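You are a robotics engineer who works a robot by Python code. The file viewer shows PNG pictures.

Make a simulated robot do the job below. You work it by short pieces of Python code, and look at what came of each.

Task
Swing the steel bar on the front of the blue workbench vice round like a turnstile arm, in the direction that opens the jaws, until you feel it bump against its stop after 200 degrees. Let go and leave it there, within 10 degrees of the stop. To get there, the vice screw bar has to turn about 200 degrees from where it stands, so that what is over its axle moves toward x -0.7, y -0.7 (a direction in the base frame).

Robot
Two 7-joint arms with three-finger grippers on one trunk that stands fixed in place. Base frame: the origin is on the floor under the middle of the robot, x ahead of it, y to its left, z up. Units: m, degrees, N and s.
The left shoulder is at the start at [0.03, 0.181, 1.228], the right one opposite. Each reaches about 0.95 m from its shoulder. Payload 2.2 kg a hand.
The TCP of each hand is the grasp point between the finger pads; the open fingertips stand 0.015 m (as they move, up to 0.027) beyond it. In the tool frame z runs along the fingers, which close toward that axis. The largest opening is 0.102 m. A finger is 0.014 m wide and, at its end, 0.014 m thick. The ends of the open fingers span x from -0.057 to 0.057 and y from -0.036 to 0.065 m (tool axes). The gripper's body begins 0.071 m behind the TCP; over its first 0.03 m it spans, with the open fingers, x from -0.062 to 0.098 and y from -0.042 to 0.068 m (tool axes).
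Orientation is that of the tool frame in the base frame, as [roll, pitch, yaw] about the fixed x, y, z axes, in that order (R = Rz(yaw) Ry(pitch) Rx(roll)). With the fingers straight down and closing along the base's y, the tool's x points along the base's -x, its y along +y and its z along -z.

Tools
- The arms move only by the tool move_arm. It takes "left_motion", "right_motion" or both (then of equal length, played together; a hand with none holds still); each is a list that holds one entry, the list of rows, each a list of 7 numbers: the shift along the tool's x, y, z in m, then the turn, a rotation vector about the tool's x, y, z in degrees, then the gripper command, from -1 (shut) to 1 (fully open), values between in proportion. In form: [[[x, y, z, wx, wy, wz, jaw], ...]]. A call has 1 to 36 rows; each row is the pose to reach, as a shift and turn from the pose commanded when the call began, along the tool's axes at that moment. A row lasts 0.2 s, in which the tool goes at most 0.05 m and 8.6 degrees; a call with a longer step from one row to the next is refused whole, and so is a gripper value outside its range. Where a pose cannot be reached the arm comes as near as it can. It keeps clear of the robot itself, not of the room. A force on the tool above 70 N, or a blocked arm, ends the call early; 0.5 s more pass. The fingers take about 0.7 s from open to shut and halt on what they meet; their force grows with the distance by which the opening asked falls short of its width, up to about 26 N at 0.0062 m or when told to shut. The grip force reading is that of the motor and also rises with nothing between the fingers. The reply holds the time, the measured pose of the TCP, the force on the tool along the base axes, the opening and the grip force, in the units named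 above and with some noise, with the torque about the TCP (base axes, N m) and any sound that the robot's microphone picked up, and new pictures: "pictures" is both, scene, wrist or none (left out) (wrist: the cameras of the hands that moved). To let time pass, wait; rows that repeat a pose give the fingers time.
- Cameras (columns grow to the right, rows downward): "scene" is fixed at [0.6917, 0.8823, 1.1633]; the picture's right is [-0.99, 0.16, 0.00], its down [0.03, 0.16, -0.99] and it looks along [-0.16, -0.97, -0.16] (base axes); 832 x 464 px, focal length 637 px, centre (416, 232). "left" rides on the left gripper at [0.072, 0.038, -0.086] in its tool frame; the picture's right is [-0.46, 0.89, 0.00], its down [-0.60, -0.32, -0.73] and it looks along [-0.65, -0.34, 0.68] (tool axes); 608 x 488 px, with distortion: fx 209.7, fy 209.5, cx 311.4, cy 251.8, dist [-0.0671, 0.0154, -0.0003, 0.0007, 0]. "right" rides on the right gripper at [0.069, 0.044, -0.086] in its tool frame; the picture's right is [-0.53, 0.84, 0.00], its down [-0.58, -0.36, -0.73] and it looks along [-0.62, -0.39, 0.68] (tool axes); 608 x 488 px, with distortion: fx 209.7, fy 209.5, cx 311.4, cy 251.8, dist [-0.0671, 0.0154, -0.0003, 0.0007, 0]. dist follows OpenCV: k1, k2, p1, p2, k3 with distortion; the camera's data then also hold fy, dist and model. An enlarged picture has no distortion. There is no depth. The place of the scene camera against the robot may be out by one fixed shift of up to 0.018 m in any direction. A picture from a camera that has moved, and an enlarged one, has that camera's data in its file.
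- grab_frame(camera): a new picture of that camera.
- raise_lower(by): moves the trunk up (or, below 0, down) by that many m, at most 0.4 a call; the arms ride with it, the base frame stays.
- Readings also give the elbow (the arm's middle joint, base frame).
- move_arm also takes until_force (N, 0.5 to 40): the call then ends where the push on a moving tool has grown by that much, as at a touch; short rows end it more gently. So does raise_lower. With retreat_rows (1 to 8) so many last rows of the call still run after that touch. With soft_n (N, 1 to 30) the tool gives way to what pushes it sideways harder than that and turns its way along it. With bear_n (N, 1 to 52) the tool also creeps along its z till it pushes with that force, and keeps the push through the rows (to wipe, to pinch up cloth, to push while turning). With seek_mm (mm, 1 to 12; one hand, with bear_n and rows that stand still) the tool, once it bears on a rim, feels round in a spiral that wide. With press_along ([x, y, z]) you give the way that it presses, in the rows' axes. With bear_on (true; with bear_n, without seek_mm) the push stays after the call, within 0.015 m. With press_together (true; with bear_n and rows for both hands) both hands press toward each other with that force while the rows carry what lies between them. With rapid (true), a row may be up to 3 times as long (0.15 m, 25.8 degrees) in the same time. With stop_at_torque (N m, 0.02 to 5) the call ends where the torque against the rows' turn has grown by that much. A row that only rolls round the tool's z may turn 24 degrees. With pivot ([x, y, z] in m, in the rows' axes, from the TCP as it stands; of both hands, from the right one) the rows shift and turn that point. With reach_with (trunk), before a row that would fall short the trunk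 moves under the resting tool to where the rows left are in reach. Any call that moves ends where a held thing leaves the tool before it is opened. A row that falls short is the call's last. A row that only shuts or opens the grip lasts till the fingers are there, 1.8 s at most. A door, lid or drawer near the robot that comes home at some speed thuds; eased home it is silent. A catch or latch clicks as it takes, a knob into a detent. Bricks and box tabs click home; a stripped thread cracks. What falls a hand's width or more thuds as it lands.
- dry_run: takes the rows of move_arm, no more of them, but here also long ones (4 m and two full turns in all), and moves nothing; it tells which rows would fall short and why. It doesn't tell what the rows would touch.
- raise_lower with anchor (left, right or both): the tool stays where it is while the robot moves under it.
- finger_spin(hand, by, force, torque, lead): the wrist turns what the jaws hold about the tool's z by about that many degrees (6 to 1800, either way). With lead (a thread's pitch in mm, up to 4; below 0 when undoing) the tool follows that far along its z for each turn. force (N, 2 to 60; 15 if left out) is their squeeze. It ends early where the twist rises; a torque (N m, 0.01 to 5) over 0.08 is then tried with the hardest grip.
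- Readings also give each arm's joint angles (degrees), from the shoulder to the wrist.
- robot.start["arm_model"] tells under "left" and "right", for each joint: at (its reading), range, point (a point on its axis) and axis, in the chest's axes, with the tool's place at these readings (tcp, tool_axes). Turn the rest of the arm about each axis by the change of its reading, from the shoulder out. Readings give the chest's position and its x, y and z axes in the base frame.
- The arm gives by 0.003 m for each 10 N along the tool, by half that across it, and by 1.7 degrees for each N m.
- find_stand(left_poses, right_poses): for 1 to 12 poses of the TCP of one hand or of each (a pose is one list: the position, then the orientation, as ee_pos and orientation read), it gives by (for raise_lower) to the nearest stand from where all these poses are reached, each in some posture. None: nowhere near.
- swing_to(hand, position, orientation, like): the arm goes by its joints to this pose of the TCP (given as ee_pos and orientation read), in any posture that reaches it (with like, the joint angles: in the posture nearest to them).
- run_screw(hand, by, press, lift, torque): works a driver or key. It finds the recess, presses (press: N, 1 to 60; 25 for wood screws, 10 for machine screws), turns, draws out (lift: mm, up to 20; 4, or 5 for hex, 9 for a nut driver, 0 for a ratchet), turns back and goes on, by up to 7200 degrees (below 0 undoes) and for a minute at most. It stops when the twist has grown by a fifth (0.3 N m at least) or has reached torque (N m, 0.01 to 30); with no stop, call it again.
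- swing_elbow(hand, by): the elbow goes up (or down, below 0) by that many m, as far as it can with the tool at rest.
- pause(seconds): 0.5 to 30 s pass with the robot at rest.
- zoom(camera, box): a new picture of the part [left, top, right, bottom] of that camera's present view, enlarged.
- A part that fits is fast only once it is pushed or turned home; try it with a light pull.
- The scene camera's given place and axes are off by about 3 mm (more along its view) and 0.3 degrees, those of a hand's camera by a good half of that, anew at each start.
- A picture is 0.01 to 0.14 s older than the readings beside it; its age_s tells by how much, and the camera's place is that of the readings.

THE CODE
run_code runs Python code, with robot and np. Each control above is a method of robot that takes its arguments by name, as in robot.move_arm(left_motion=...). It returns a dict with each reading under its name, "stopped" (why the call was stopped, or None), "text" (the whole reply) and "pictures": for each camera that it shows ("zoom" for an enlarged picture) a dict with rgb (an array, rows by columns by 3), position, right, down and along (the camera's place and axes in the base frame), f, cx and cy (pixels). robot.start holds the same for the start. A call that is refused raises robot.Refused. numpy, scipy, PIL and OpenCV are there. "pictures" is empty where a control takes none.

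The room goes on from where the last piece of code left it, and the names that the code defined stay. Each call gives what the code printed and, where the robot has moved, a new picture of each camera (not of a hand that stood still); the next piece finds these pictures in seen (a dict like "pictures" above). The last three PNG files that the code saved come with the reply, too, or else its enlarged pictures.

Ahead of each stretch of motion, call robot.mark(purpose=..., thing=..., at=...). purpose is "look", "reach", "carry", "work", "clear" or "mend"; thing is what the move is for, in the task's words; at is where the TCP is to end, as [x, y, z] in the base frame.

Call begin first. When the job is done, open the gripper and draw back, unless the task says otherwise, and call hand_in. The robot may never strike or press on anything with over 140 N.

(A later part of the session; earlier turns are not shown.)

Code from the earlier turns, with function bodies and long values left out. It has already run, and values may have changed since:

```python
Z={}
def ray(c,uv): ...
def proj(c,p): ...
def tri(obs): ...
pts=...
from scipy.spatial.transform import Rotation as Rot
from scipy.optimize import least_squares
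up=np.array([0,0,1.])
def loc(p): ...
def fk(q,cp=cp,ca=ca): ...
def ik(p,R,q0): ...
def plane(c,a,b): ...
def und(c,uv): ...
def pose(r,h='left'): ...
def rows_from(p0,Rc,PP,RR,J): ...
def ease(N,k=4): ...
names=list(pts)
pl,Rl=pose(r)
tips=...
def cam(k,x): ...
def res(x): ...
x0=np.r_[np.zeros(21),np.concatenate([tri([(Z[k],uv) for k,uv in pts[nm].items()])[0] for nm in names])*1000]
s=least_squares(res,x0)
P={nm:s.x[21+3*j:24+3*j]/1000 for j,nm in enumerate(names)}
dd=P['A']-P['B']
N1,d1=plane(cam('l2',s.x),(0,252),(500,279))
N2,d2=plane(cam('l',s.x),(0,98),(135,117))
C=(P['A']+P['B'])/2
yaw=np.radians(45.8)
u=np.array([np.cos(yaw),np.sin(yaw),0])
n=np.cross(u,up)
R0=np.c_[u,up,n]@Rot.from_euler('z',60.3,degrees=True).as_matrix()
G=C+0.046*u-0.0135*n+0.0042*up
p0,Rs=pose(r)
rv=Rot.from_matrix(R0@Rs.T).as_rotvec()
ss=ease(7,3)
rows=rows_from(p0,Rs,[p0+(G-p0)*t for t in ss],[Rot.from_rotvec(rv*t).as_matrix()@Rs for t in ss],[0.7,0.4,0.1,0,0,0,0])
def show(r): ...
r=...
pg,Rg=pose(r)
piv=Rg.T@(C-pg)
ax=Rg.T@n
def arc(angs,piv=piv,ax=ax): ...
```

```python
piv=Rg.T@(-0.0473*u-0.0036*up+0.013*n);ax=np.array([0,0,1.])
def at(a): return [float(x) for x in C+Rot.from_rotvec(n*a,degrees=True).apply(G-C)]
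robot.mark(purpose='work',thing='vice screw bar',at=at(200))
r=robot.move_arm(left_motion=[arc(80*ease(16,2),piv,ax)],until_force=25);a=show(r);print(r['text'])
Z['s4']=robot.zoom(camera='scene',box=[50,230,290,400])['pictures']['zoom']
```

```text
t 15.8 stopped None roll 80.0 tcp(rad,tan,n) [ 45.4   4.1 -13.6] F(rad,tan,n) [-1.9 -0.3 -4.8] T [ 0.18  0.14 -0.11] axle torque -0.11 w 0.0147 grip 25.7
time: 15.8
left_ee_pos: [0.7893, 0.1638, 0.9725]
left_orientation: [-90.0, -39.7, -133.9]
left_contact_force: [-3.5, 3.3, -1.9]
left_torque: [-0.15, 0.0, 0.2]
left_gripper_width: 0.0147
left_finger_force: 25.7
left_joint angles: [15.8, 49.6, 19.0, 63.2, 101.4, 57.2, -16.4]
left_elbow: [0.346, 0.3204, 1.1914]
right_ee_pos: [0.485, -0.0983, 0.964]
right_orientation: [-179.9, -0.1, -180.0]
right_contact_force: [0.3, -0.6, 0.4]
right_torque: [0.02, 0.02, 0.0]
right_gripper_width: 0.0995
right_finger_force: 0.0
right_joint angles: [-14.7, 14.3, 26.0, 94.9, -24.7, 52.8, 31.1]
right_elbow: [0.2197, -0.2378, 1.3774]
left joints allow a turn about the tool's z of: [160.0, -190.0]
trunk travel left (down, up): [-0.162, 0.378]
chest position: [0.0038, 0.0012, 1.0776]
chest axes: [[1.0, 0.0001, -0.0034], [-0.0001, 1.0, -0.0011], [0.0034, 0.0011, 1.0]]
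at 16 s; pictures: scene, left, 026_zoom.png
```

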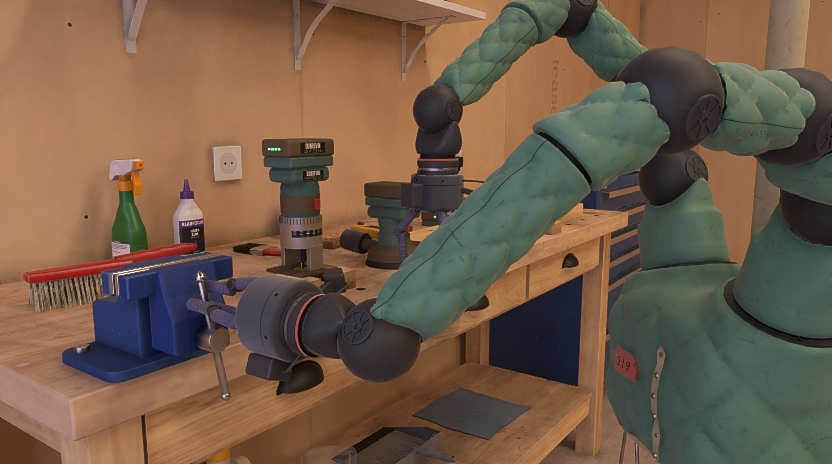

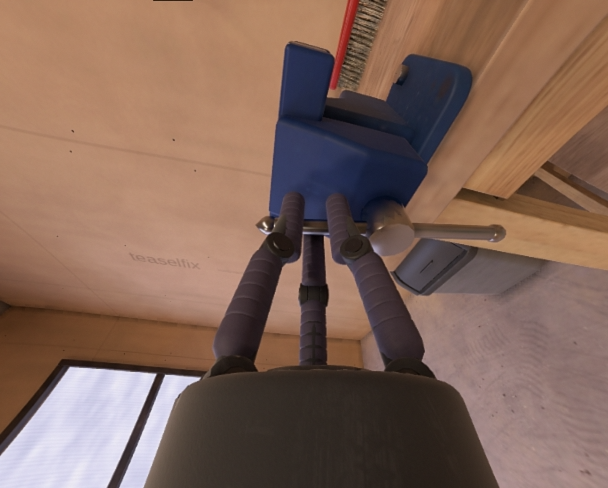

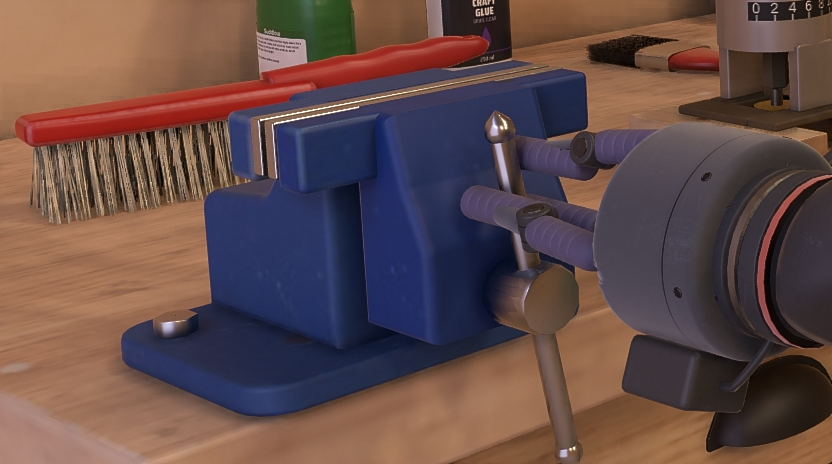

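```python
steps=[2,4]+[5.5]*17+[4.5,3.5,2.5]+[1.5]*12
angs=np.cumsum(steps);print(len(angs),80+angs)
rows=arc(angs,piv,ax)
for row,a_ in zip(rows,angs): row[2]-=0.005*a_/360+0.0008*min(1,a_/30)
r=robot.move_arm(left_motion=[rows],until_force=9);a=show(r);print(r['text'])
Z['s5']=robot.zoom(camera='scene',box=[50,230,290,400])['pictures']['zoom']
```

```text
34 [ 82.   86.   91.5  97.  102.5 108.  113.5 119.  124.5 130.  135.5 141.
 146.5 152.  157.5 163.  168.5 174.  179.5 184.  187.5 190.  191.5 193.
 194.5 196.  197.5 199.  200.5 202.  203.5 205.  206.5 208. ]
t 23.2 stopped None roll 207.8 tcp(rad,tan,n) [ 47.1   4.  -17.1] F(rad,tan,n) [-0.6  3.5 -4.4] T [ 0.02  0.12 -0.29] axle torque -0.12 w 0.0147 grip 26.0
time: 23.2
left_ee_pos: [0.7564, 0.135, 0.9016]
left_orientation: [-87.4, 88.1, -131.4]
left_contact_force: [-1.7, 4.6, -2.8]
left_torque: [-0.18, 0.23, -0.11]
left_gripper_width: 0.0147
left_finger_force: 26.0
left_joint angles: [16.4, 46.7, 37.1, 55.0, 105.2, 59.4, -152.1]
left_elbow: [0.3401, 0.3052, 1.1484]
right_ee_pos: [0.4852, -0.0984, 0.9638]
right_orientation: [-179.9, -0.1, 179.9]
right_contact_force: [0.4, 0.2, 0.0]
right_torque: [0.04, -0.03, -0.01]
right_gripper_width: 0.0995
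right_finger_force: 0.1
right_joint angles: [-14.7, 14.2, 25.9, 94.9, -24.7, 52.8, 31.1]
right_elbow: [0.2206, -0.2366, 1.3783]
left joints allow a turn about the tool's z of: [20.0, -330.0]
trunk travel left (down, up): [-0.162, 0.378]
chest position: [0.0041, 0.0011, 1.0771]
chest axes: [[1.0, 0.0, -0.0037], [0.0, 1.0, -0.0011], [0.0037, 0.0011, 1.0]]
at 23 s; pictures: scene, left, 029_zoom.png
```

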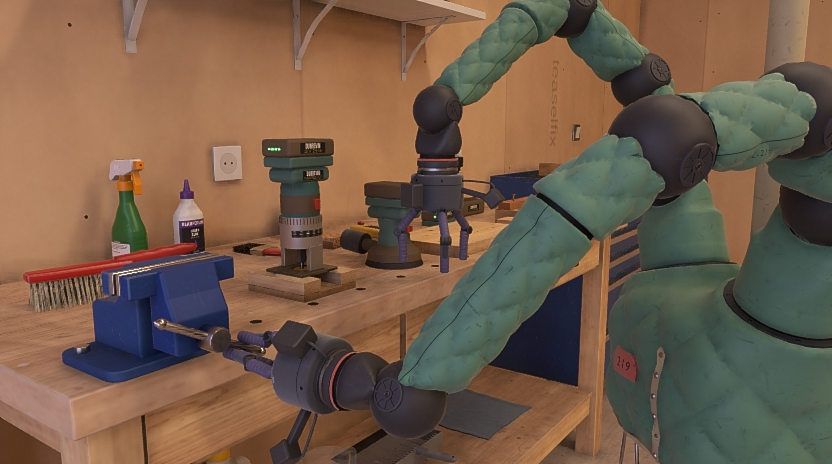

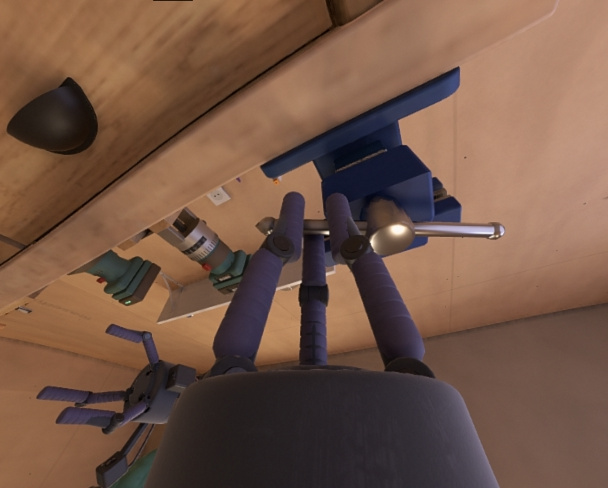

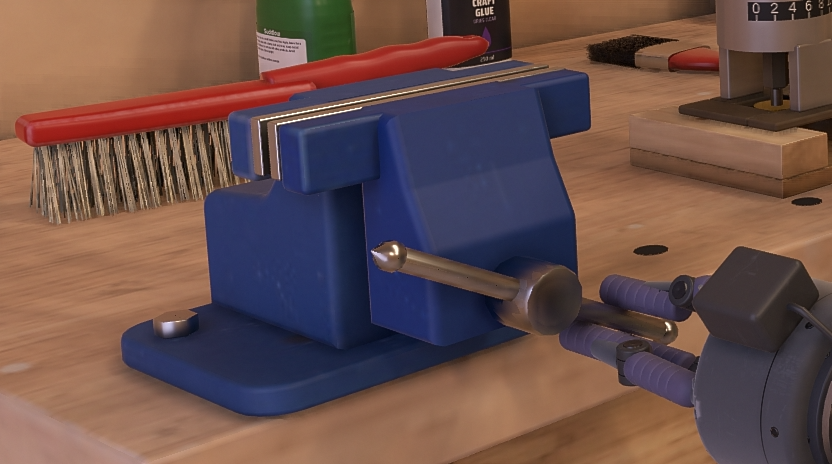

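```python
def onplane(c,uv,off):
    o,d=ray(c,uv);t=((C+off*n-o)@n)/(d@n);return o+t*d
def barang(k,uvA,uvB,off):
    c=cam(k,s.x);a_=onplane(c,uvA,off);b_=onplane(c,uvB,off);d=a_-b_
    return round(np.degrees(np.arctan2(d@up,d@u))%360,1),round(np.linalg.norm(d),4),loc((a_+b_)/2)
print(barang('s',(369,347),(674,252),0))
print(barang('s4',(500,128),(569,453),-0.0011))
print(barang('s5',(666,332),(390,256),-0.0029))
Z['l5']=robot.zoom(camera='left',box=[245,140,515,320])['pictures']['zoom']
print(robot.dry_run(left_motion=[arc(np.arange(1,19,1),piv,ax)])['text'])
```

```text
(np.float64(0.4), np.float64(0.1515), array([ 0.2,  0. , -0.1]))
(np.float64(80.2), np.float64(0.1496), array([ 0.5, -1.1,  0.2]))
(np.float64(207.6), np.float64(0.1502), array([-0. , -2.9, -0.3]))
every row is in reach
at 23 s; pictures: scene, 031_zoom.png
```

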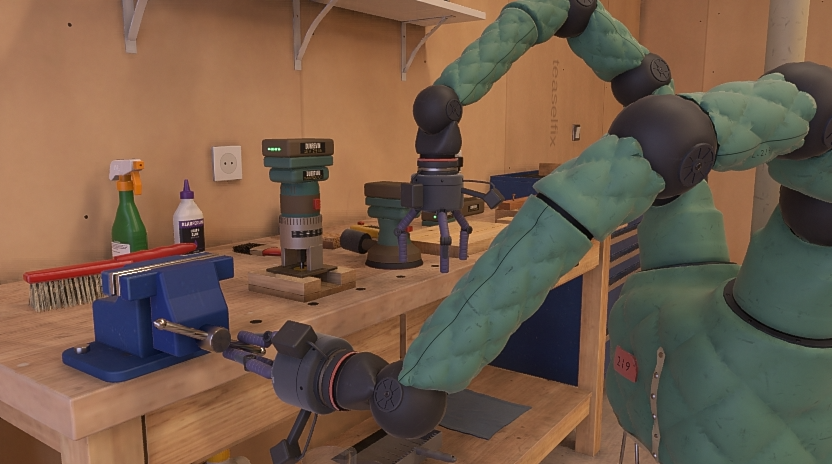

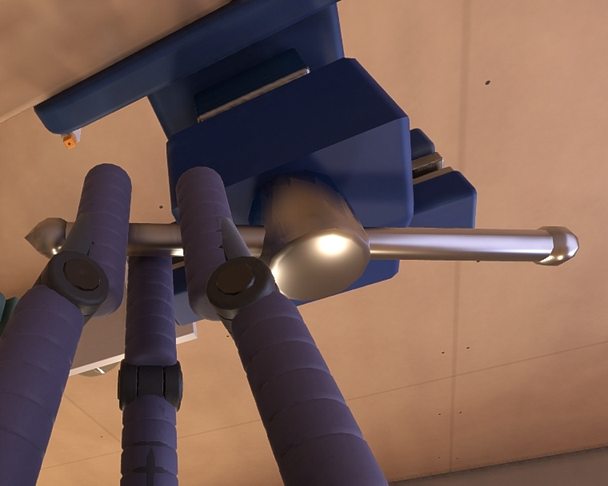

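```python
angs=np.arange(1,14,1.0)
rows=arc(angs,piv,ax)
for row,a_ in zip(rows,angs): row[2]-=0.005*a_/360
robot.mark(purpose='work',thing='vice screw bar',at=at(212))
r=robot.move_arm(left_motion=[rows],until_force=8,stop_at_torque=0.25);a=show(r);print(r['text'])
Z['s6']=robot.zoom(camera='scene',box=[50,230,290,400])['pictures']['zoom']
Z['l6']=robot.zoom(camera='left',box=[245,140,515,320])['pictures']['zoom']
```

```text
t 26.2 stopped None roll 220.7 tcp(rad,tan,n) [ 46.7   3.8 -17.3] F(rad,tan,n) [ 0.4  2.  -5.9] T [ 0.04 -0.03 -0.19] axle torque -0.10 w 0.0147 grip 25.7
time: 26.2
left_ee_pos: [0.761, 0.1401, 0.8937]
left_orientation: [89.3, 79.0, 45.3]
left_contact_force: [-3.5, 4.8, -1.8]
left_torque: [-0.17, 0.1, 0.0]
left_gripper_width: 0.0147
left_finger_force: 25.7
left_joint angles: [17.0, 48.1, 38.1, 51.4, 104.1, 59.5, -163.6]
left_elbow: [0.3447, 0.3039, 1.1391]
right_ee_pos: [0.4849, -0.0983, 0.9639]
right_orientation: [-179.9, -0.1, -180.0]
right_contact_force: [0.7, 0.3, -0.1]
right_torque: [-0.01, -0.03, -0.02]
right_gripper_width: 0.0995
right_finger_force: 0.1
right_joint angles: [-14.7, 14.2, 25.9, 94.9, -24.7, 52.8, 31.1]
right_elbow: [0.2206, -0.2366, 1.3783]
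left joints allow a turn about the tool's z of: [10.0, -340.0]
trunk travel left (down, up): [-0.162, 0.378]
chest position: [0.0037, 0.0011, 1.0771]
chest axes: [[1.0, 0.0001, -0.0034], [-0.0001, 1.0, -0.0011], [0.0034, 0.0011, 1.0]]
at 26 s; pictures: scene, left, 035_zoom.png, 036_zoom.png
```

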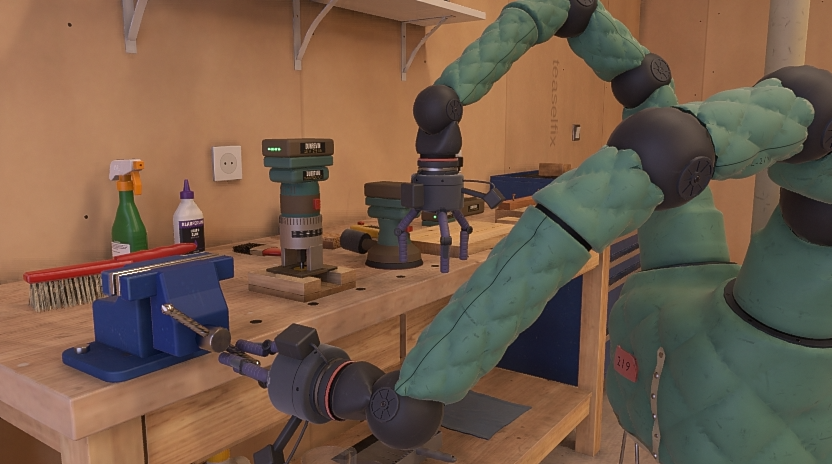

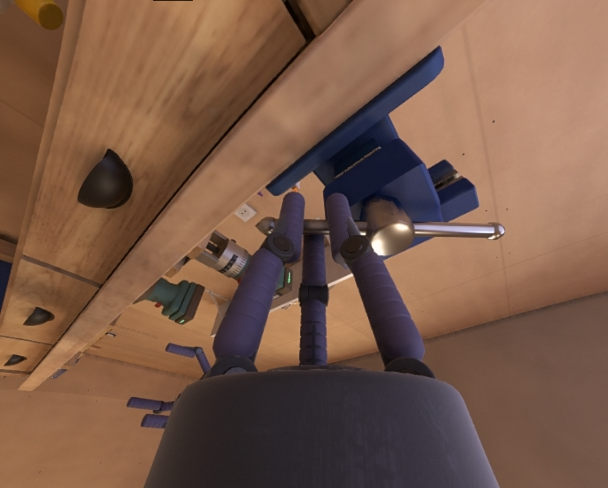

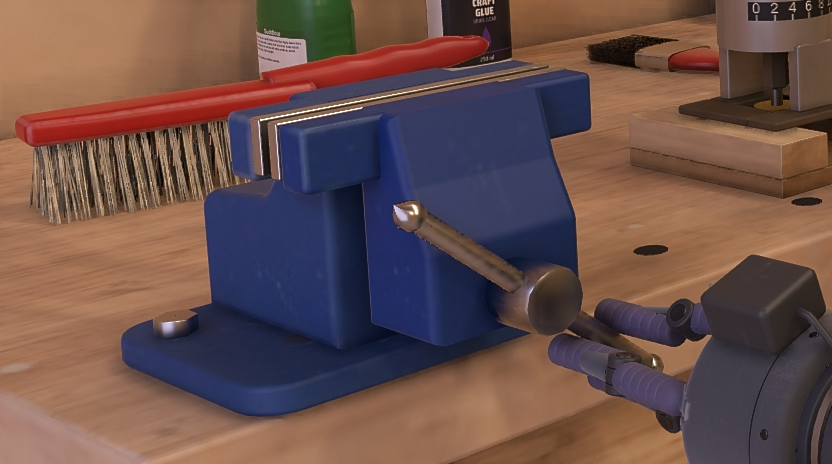

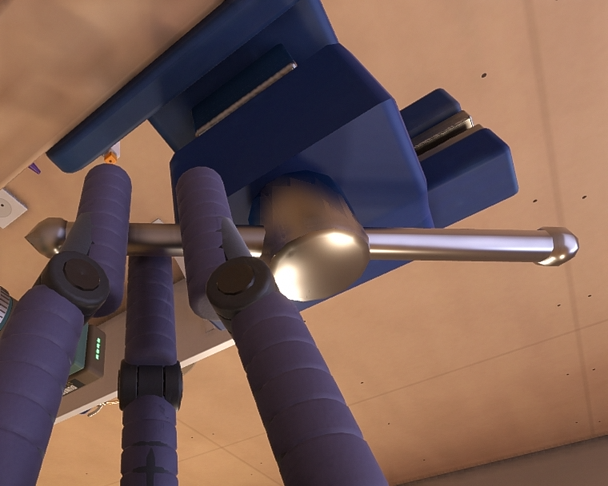

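```python
from scipy import ndimage as ndi
print(barang('s6',(649,366),(410,216),-0.003))
def gray(k): return ndi.gaussian_filter(Z[k]['rgb'].astype(float),(1.0,1.0,0))
def shift(k0,k1,box):
    I0,I1=gray(k0),gray(k1);x0,y0,x1,y1=box
    yy,xx=np.mgrid[y0:y1,x0:x1].astype(float)
    co=[ndi.spline_filter(I1[...,c]) for c in range(3)]
    def f(p):
        return np.concatenate([(ndi.map_coordinates(co[c],[yy+p[1],xx+p[0]],order=3,prefilter=False)*p[2]-I0[y0:y1,x0:x1,c]).ravel() for c in range(3)])
    best=min((least_squares(f,[g,0.2*g,1],loss='soft_l1',f_scale=4) for g in (0.5,4)),key=lambda z:z.cost)
    return best.x[:2].round(2)
c=cam('s',s.x);pj=C+0.07*u+0.06*n+0.065*up;print('px per mm',proj(c,pj-0.001*n)-proj(c,pj))
for nm,box in {'jaw left':(273,112,330,168),'jaw right':(565,62,600,100),'jaw low':(352,280,385,318),'fixed':(195,105,250,230)}.items():
    print(nm,[(k,shift('s',k,box)) for k in ('s4','s5','s6')],'5->6',shift('s5','s6',box))
Z['sj6']=robot.zoom(camera='scene',box=[95,245,235,310])['pictures']['zoom']
```

```text
(np.float64(220.3), np.float64(0.1482), array([ 0.5, -3. ,  0.2]))
px per mm [1.4075 0.358 ]
jaw left [('s4', array([1.83, 0.32])), ('s5', array([4.77, 1.08])), ('s6', array([5.03, 1.15]))] 5->6 [0.32 0.02]
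jaw right [('s4', array([1.86, 0.28])), ('s5', array([4.89, 0.86])), ('s6', array([5.2 , 0.93]))] 5->6 [0.31 0.07]
jaw low [('s4', array([2.01, 2.61])), ('s5', array([4.75, 3.35])), ('s6', array([4.95, 2.51]))] 5->6 [ 0.03 -3.52]
fixed [('s4', array([0.01, 0.  ])), ('s5', array([ 0.01, -0.  ])), ('s6', array([0.01, 0.  ]))] 5->6 [-0.  0.]
at 26 s; pictures: 038_zoom.png
```

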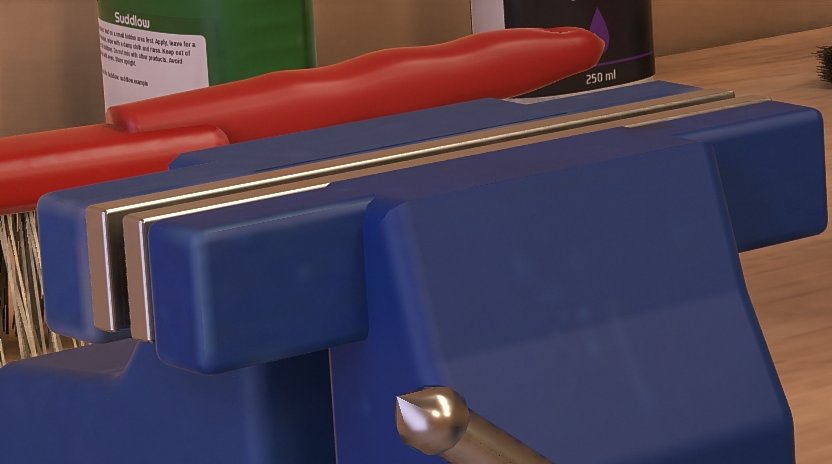

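```python
print(robot.dry_run(left_motion=[arc(np.arange(2,62,2),piv,ax)])['text'])
```

```text
left hand would fall short: row 17, 18, 19, 20, 21, 22, 23, 24, 25, 26, 27, 28, 29, 30 (row 17: joint 4, 7 at its end (1 is at the shoulder); short by 0.002 m and 3.0 degrees; another posture of the arm reaches the last pose; with reach_with the robot looks for a place from which the rows are in reach)
at 26 s; pictures: scene
```

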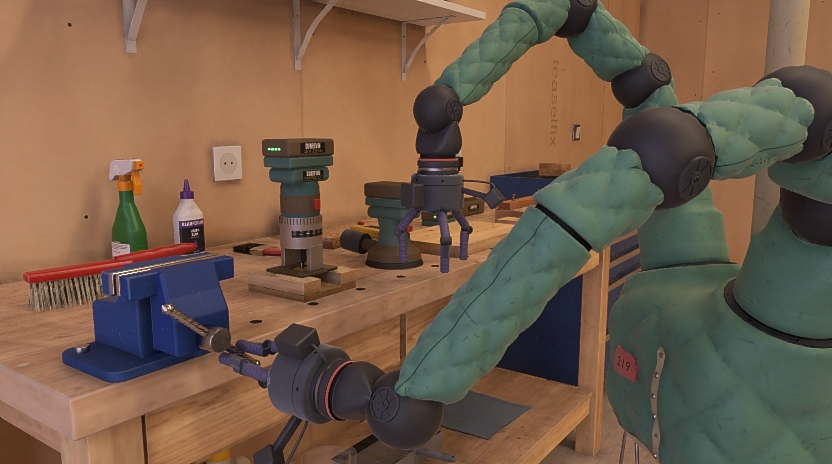

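```python
angs=np.arange(1.5,24.1,1.5)
rows=arc(angs,piv,ax)
for row,a_ in zip(rows,angs): row[2]-=0.006*a_/360+0.0008*a_/24
robot.mark(purpose='work',thing='vice screw bar',at=at(244))
r=robot.move_arm(left_motion=[rows],until_force=8,stop_at_torque=0.25);a=show(r);print(r['text'])
Z['s7']=robot.zoom(camera='scene',box=[50,230,290,400])['pictures']['zoom']
Z['l7']=robot.zoom(camera='left',box=[245,140,515,320])['pictures']['zoom']
print(shift('s','s7',(273,112,330,168)),shift('s','s7',(565,62,600,100)))
```

```text
t 29.8 stopped None roll 244.9 tcp(rad,tan,n) [ 46.5   4.3 -17.9] F(rad,tan,n) [ 1.7  1.3 -3.9] T [-0.    0.08 -0.15] axle torque -0.10 w 0.0147 grip 25.9
time: 29.8
left_ee_pos: [0.7725, 0.1527, 0.8831]
left_orientation: [89.8, 54.8, 45.8]
left_contact_force: [-2.5, 3.0, -2.1]
left_torque: [-0.06, 0.16, -0.03]
left_gripper_width: 0.0147
left_finger_force: 25.9
left_joint angles: [18.0, 46.3, 62.4, 16.6, 96.0, 58.1, -173.5]
left_elbow: [0.3167, 0.2803, 1.0755]
right_ee_pos: [0.485, -0.0984, 0.9638]
right_orientation: [-179.9, -0.1, -180.0]
right_contact_force: [0.1, -0.4, 0.1]
right_torque: [0.0, -0.01, 0.02]
right_gripper_width: 0.0995
right_finger_force: 0.1
right_joint angles: [-14.8, 14.2, 25.9, 94.9, -24.6, 52.9, 31.1]
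right_elbow: [0.2212, -0.2356, 1.3759]
left joints allow a turn about the tool's z of: [0.0, -360.0]
trunk travel left (down, up): [-0.162, 0.378]
chest position: [0.003, 0.0017, 1.0752]
chest axes: [[1.0, 0.0, -0.0035], [0.0, 1.0, -0.001], [0.0035, 0.001, 1.0]]
[5.66 1.28] [5.78 1.04]
at 30 s; pictures: scene, left, 042_zoom.png, 043_zoom.png
```

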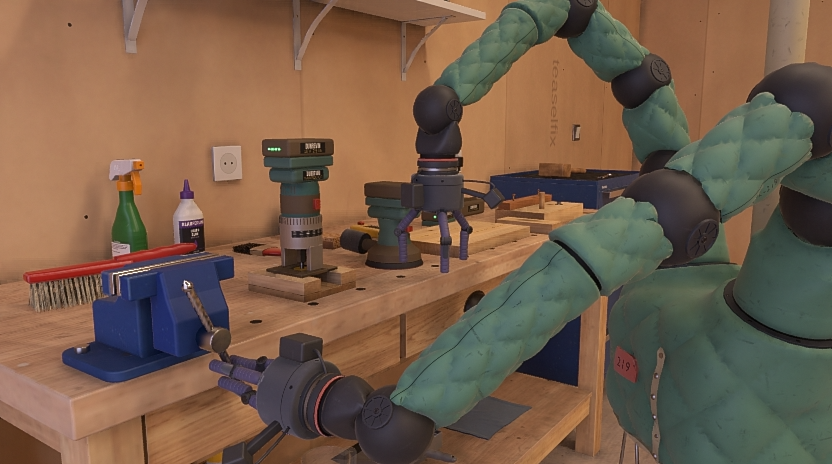

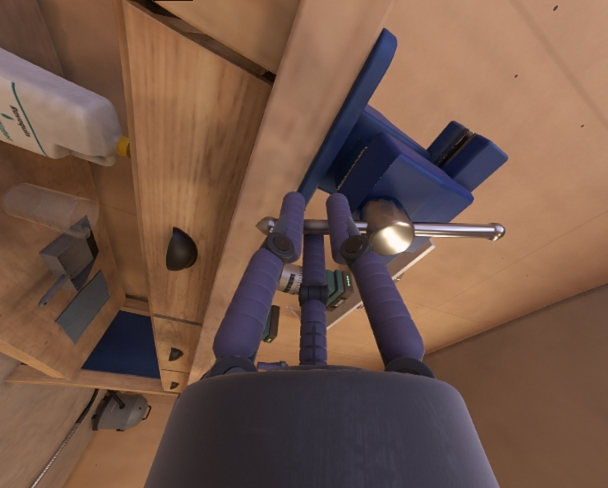

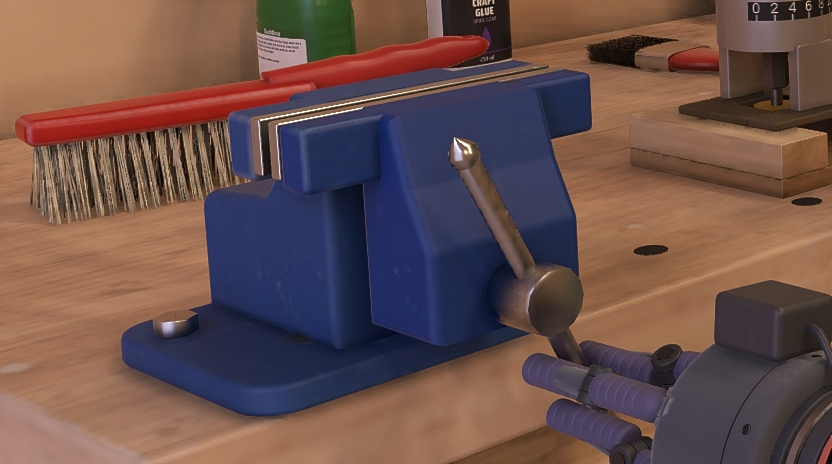

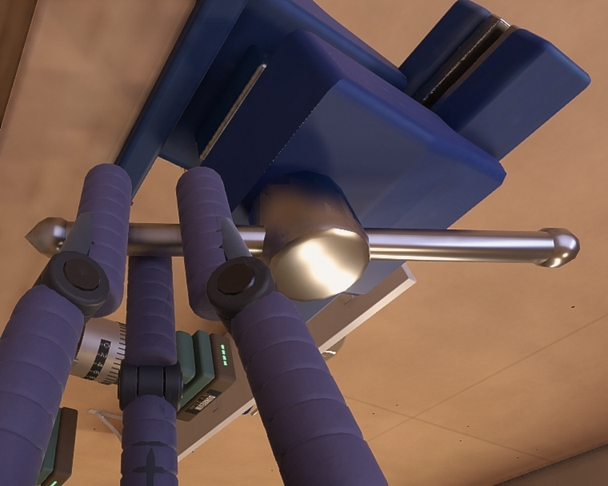

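```python
angs=-44.3*ease(10,2)
rows=arc(angs,piv,ax)
for row,a_ in zip(rows,angs): row[2]-=0.003*a_/360
robot.mark(purpose='mend',thing='vice screw bar',at=at(200.5))
r=robot.move_arm(left_motion=[rows],until_force=15);a=show(r)
Z['s8']=robot.zoom(camera='scene',box=[50,230,290,400])['pictures']['zoom']
print(shift('s','s8',(273,112,330,168)),shift('s','s8',(565,62,600,100)))
for th in (195.4,200.4,205.4):
    e=Rot.from_rotvec(n*th,degrees=True).apply(u)*0.0755
    print(th,[proj(cam('s8',s.x),C-0.0033*n+k*e).round(0) for k in (1,-1)])
```

```text
t 32.4 stopped None roll 200.5 tcp(rad,tan,n) [ 47.    4.6 -17.3] F(rad,tan,n) [-1.9  5.3 -0.1] T [-0.14  0.08 -0.14] axle torque 0.12 w 0.0147 grip 25.8
[4.64 1.04] [4.76 0.84]
195.4 [array([676., 296.]), array([378., 297.])]
200.4 [array([673., 311.]), array([382., 280.])]
205.4 [array([669., 325.]), array([387., 263.])]
at 32 s; pictures: scene, left, 046_zoom.png
```

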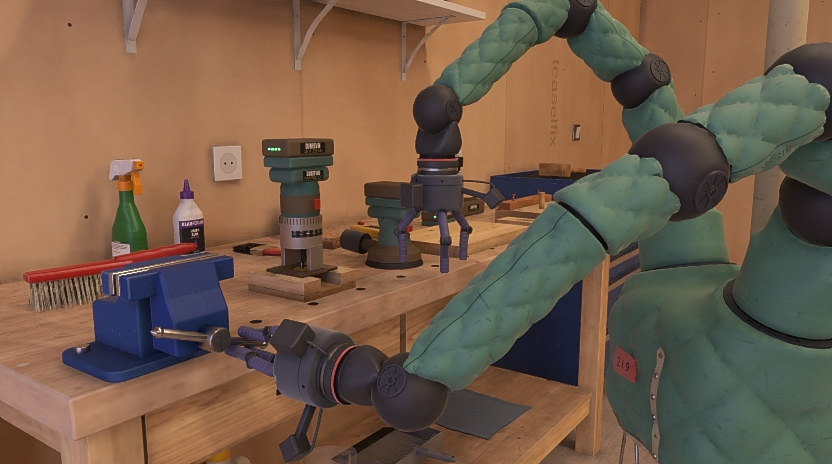

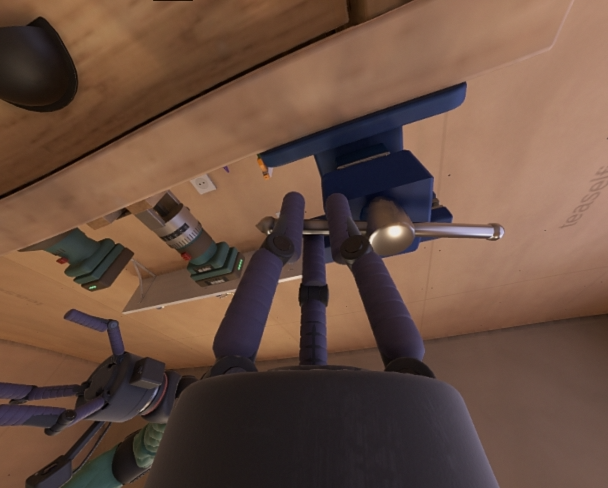

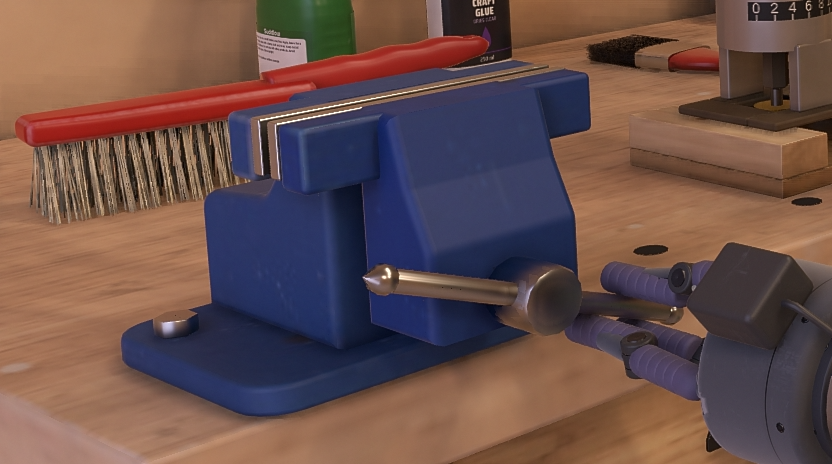

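```python
p0,Rs=pose(r)
robot.mark(purpose='clear',thing='vice screw bar',at=[float(x) for x in p0-0.12*n])
rows=[[0,0,0,0,0,0,0.0]]*3+[[0,0,-0.12*float(t),0,0,0,j] for t,j in zip(ease(8,3),[0,0,0.2,0.6,1,1,1,1])]
r=robot.move_arm(left_motion=[rows]);show(r);print(r['text'])
Z['s9']=robot.zoom(camera='scene',box=[50,230,290,400])['pictures']['zoom']
print(shift('s8','s9',(360,260,405,300)))
```

```text
t 36.5 stopped None roll 200.7 tcp(rad,tan,n) [  47.6    4.6 -135.3] F(rad,tan,n) [ 0.2 -0.4 -0.1] T [ 0.03  0.01 -0.01] axle torque -0.03 w 0.0996 grip 0.0
time: 36.5
left_ee_pos: [0.6695, 0.2152, 0.9059]
left_orientation: [-90.8, 81.0, -135.3]
left_contact_force: [-0.3, -0.2, 0.3]
left_torque: [-0.02, -0.01, -0.02]
left_gripper_width: 0.0996
left_finger_force: 0.0
left_joint angles: [26.8, 22.8, 70.6, 40.9, 94.2, 65.6, -138.6]
left_elbow: [0.2575, 0.3348, 1.1528]
right_ee_pos: [0.4843, -0.0977, 0.9644]
right_orientation: [-179.9, -0.1, -180.0]
right_contact_force: [0.2, -0.8, -0.3]
right_torque: [0.05, 0.0, 0.0]
right_gripper_width: 0.0995
right_finger_force: 0.1
right_joint angles: [-14.7, 14.3, 25.9, 94.8, -24.6, 52.9, 31.0]
right_elbow: [0.221, -0.2366, 1.3746]
left joints allow a turn about the tool's z of: [40.0, -320.0]
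trunk travel left (down, up): [-0.161, 0.379]
chest position: [0.0024, 0.0005, 1.0758]
chest axes: [[1.0, 0.0, -0.003], [0.0, 1.0, -0.0008], [0.003, 0.0008, 1.0]]
[-0.08  0.24]
at 36 s; pictures: scene, left, 049_zoom.png
```

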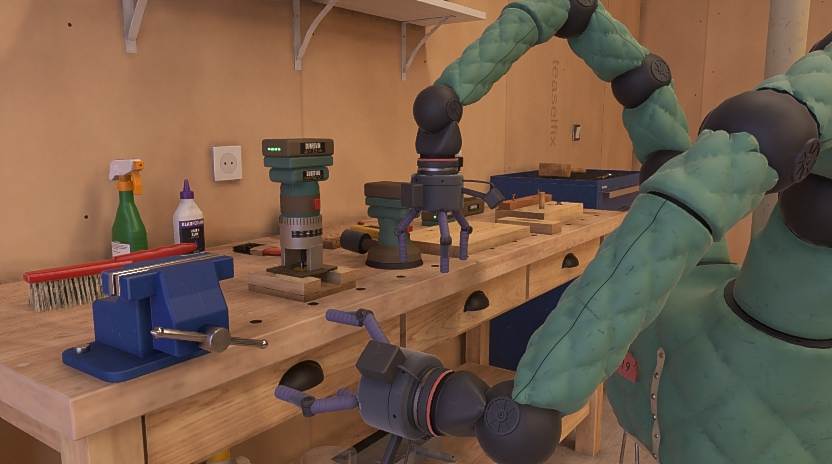

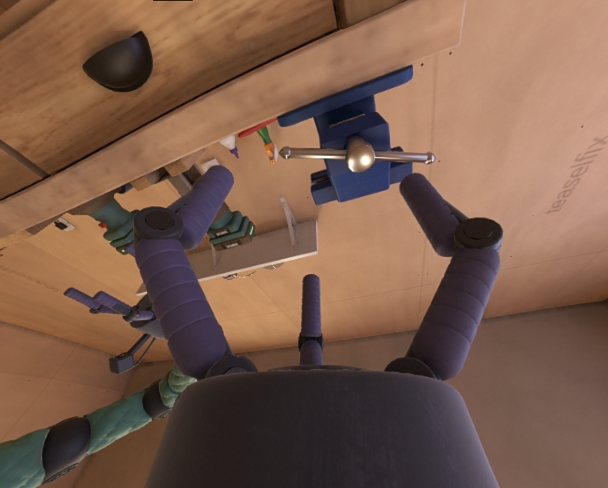

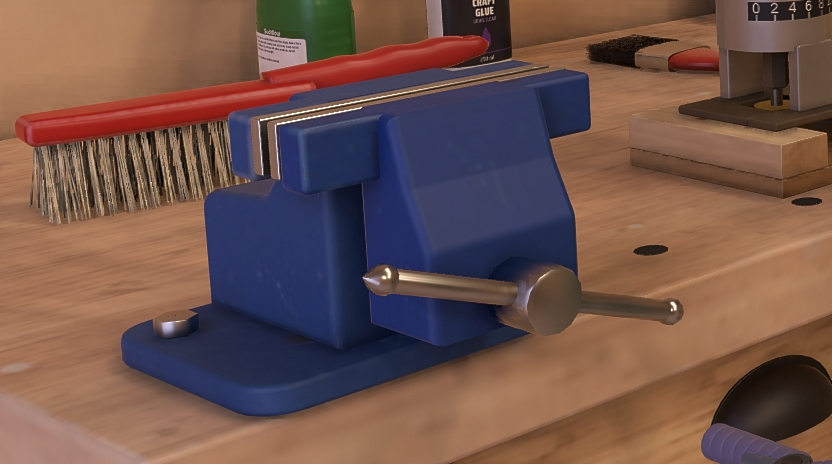

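Request:
hand_in()

```text
Handed in.
```

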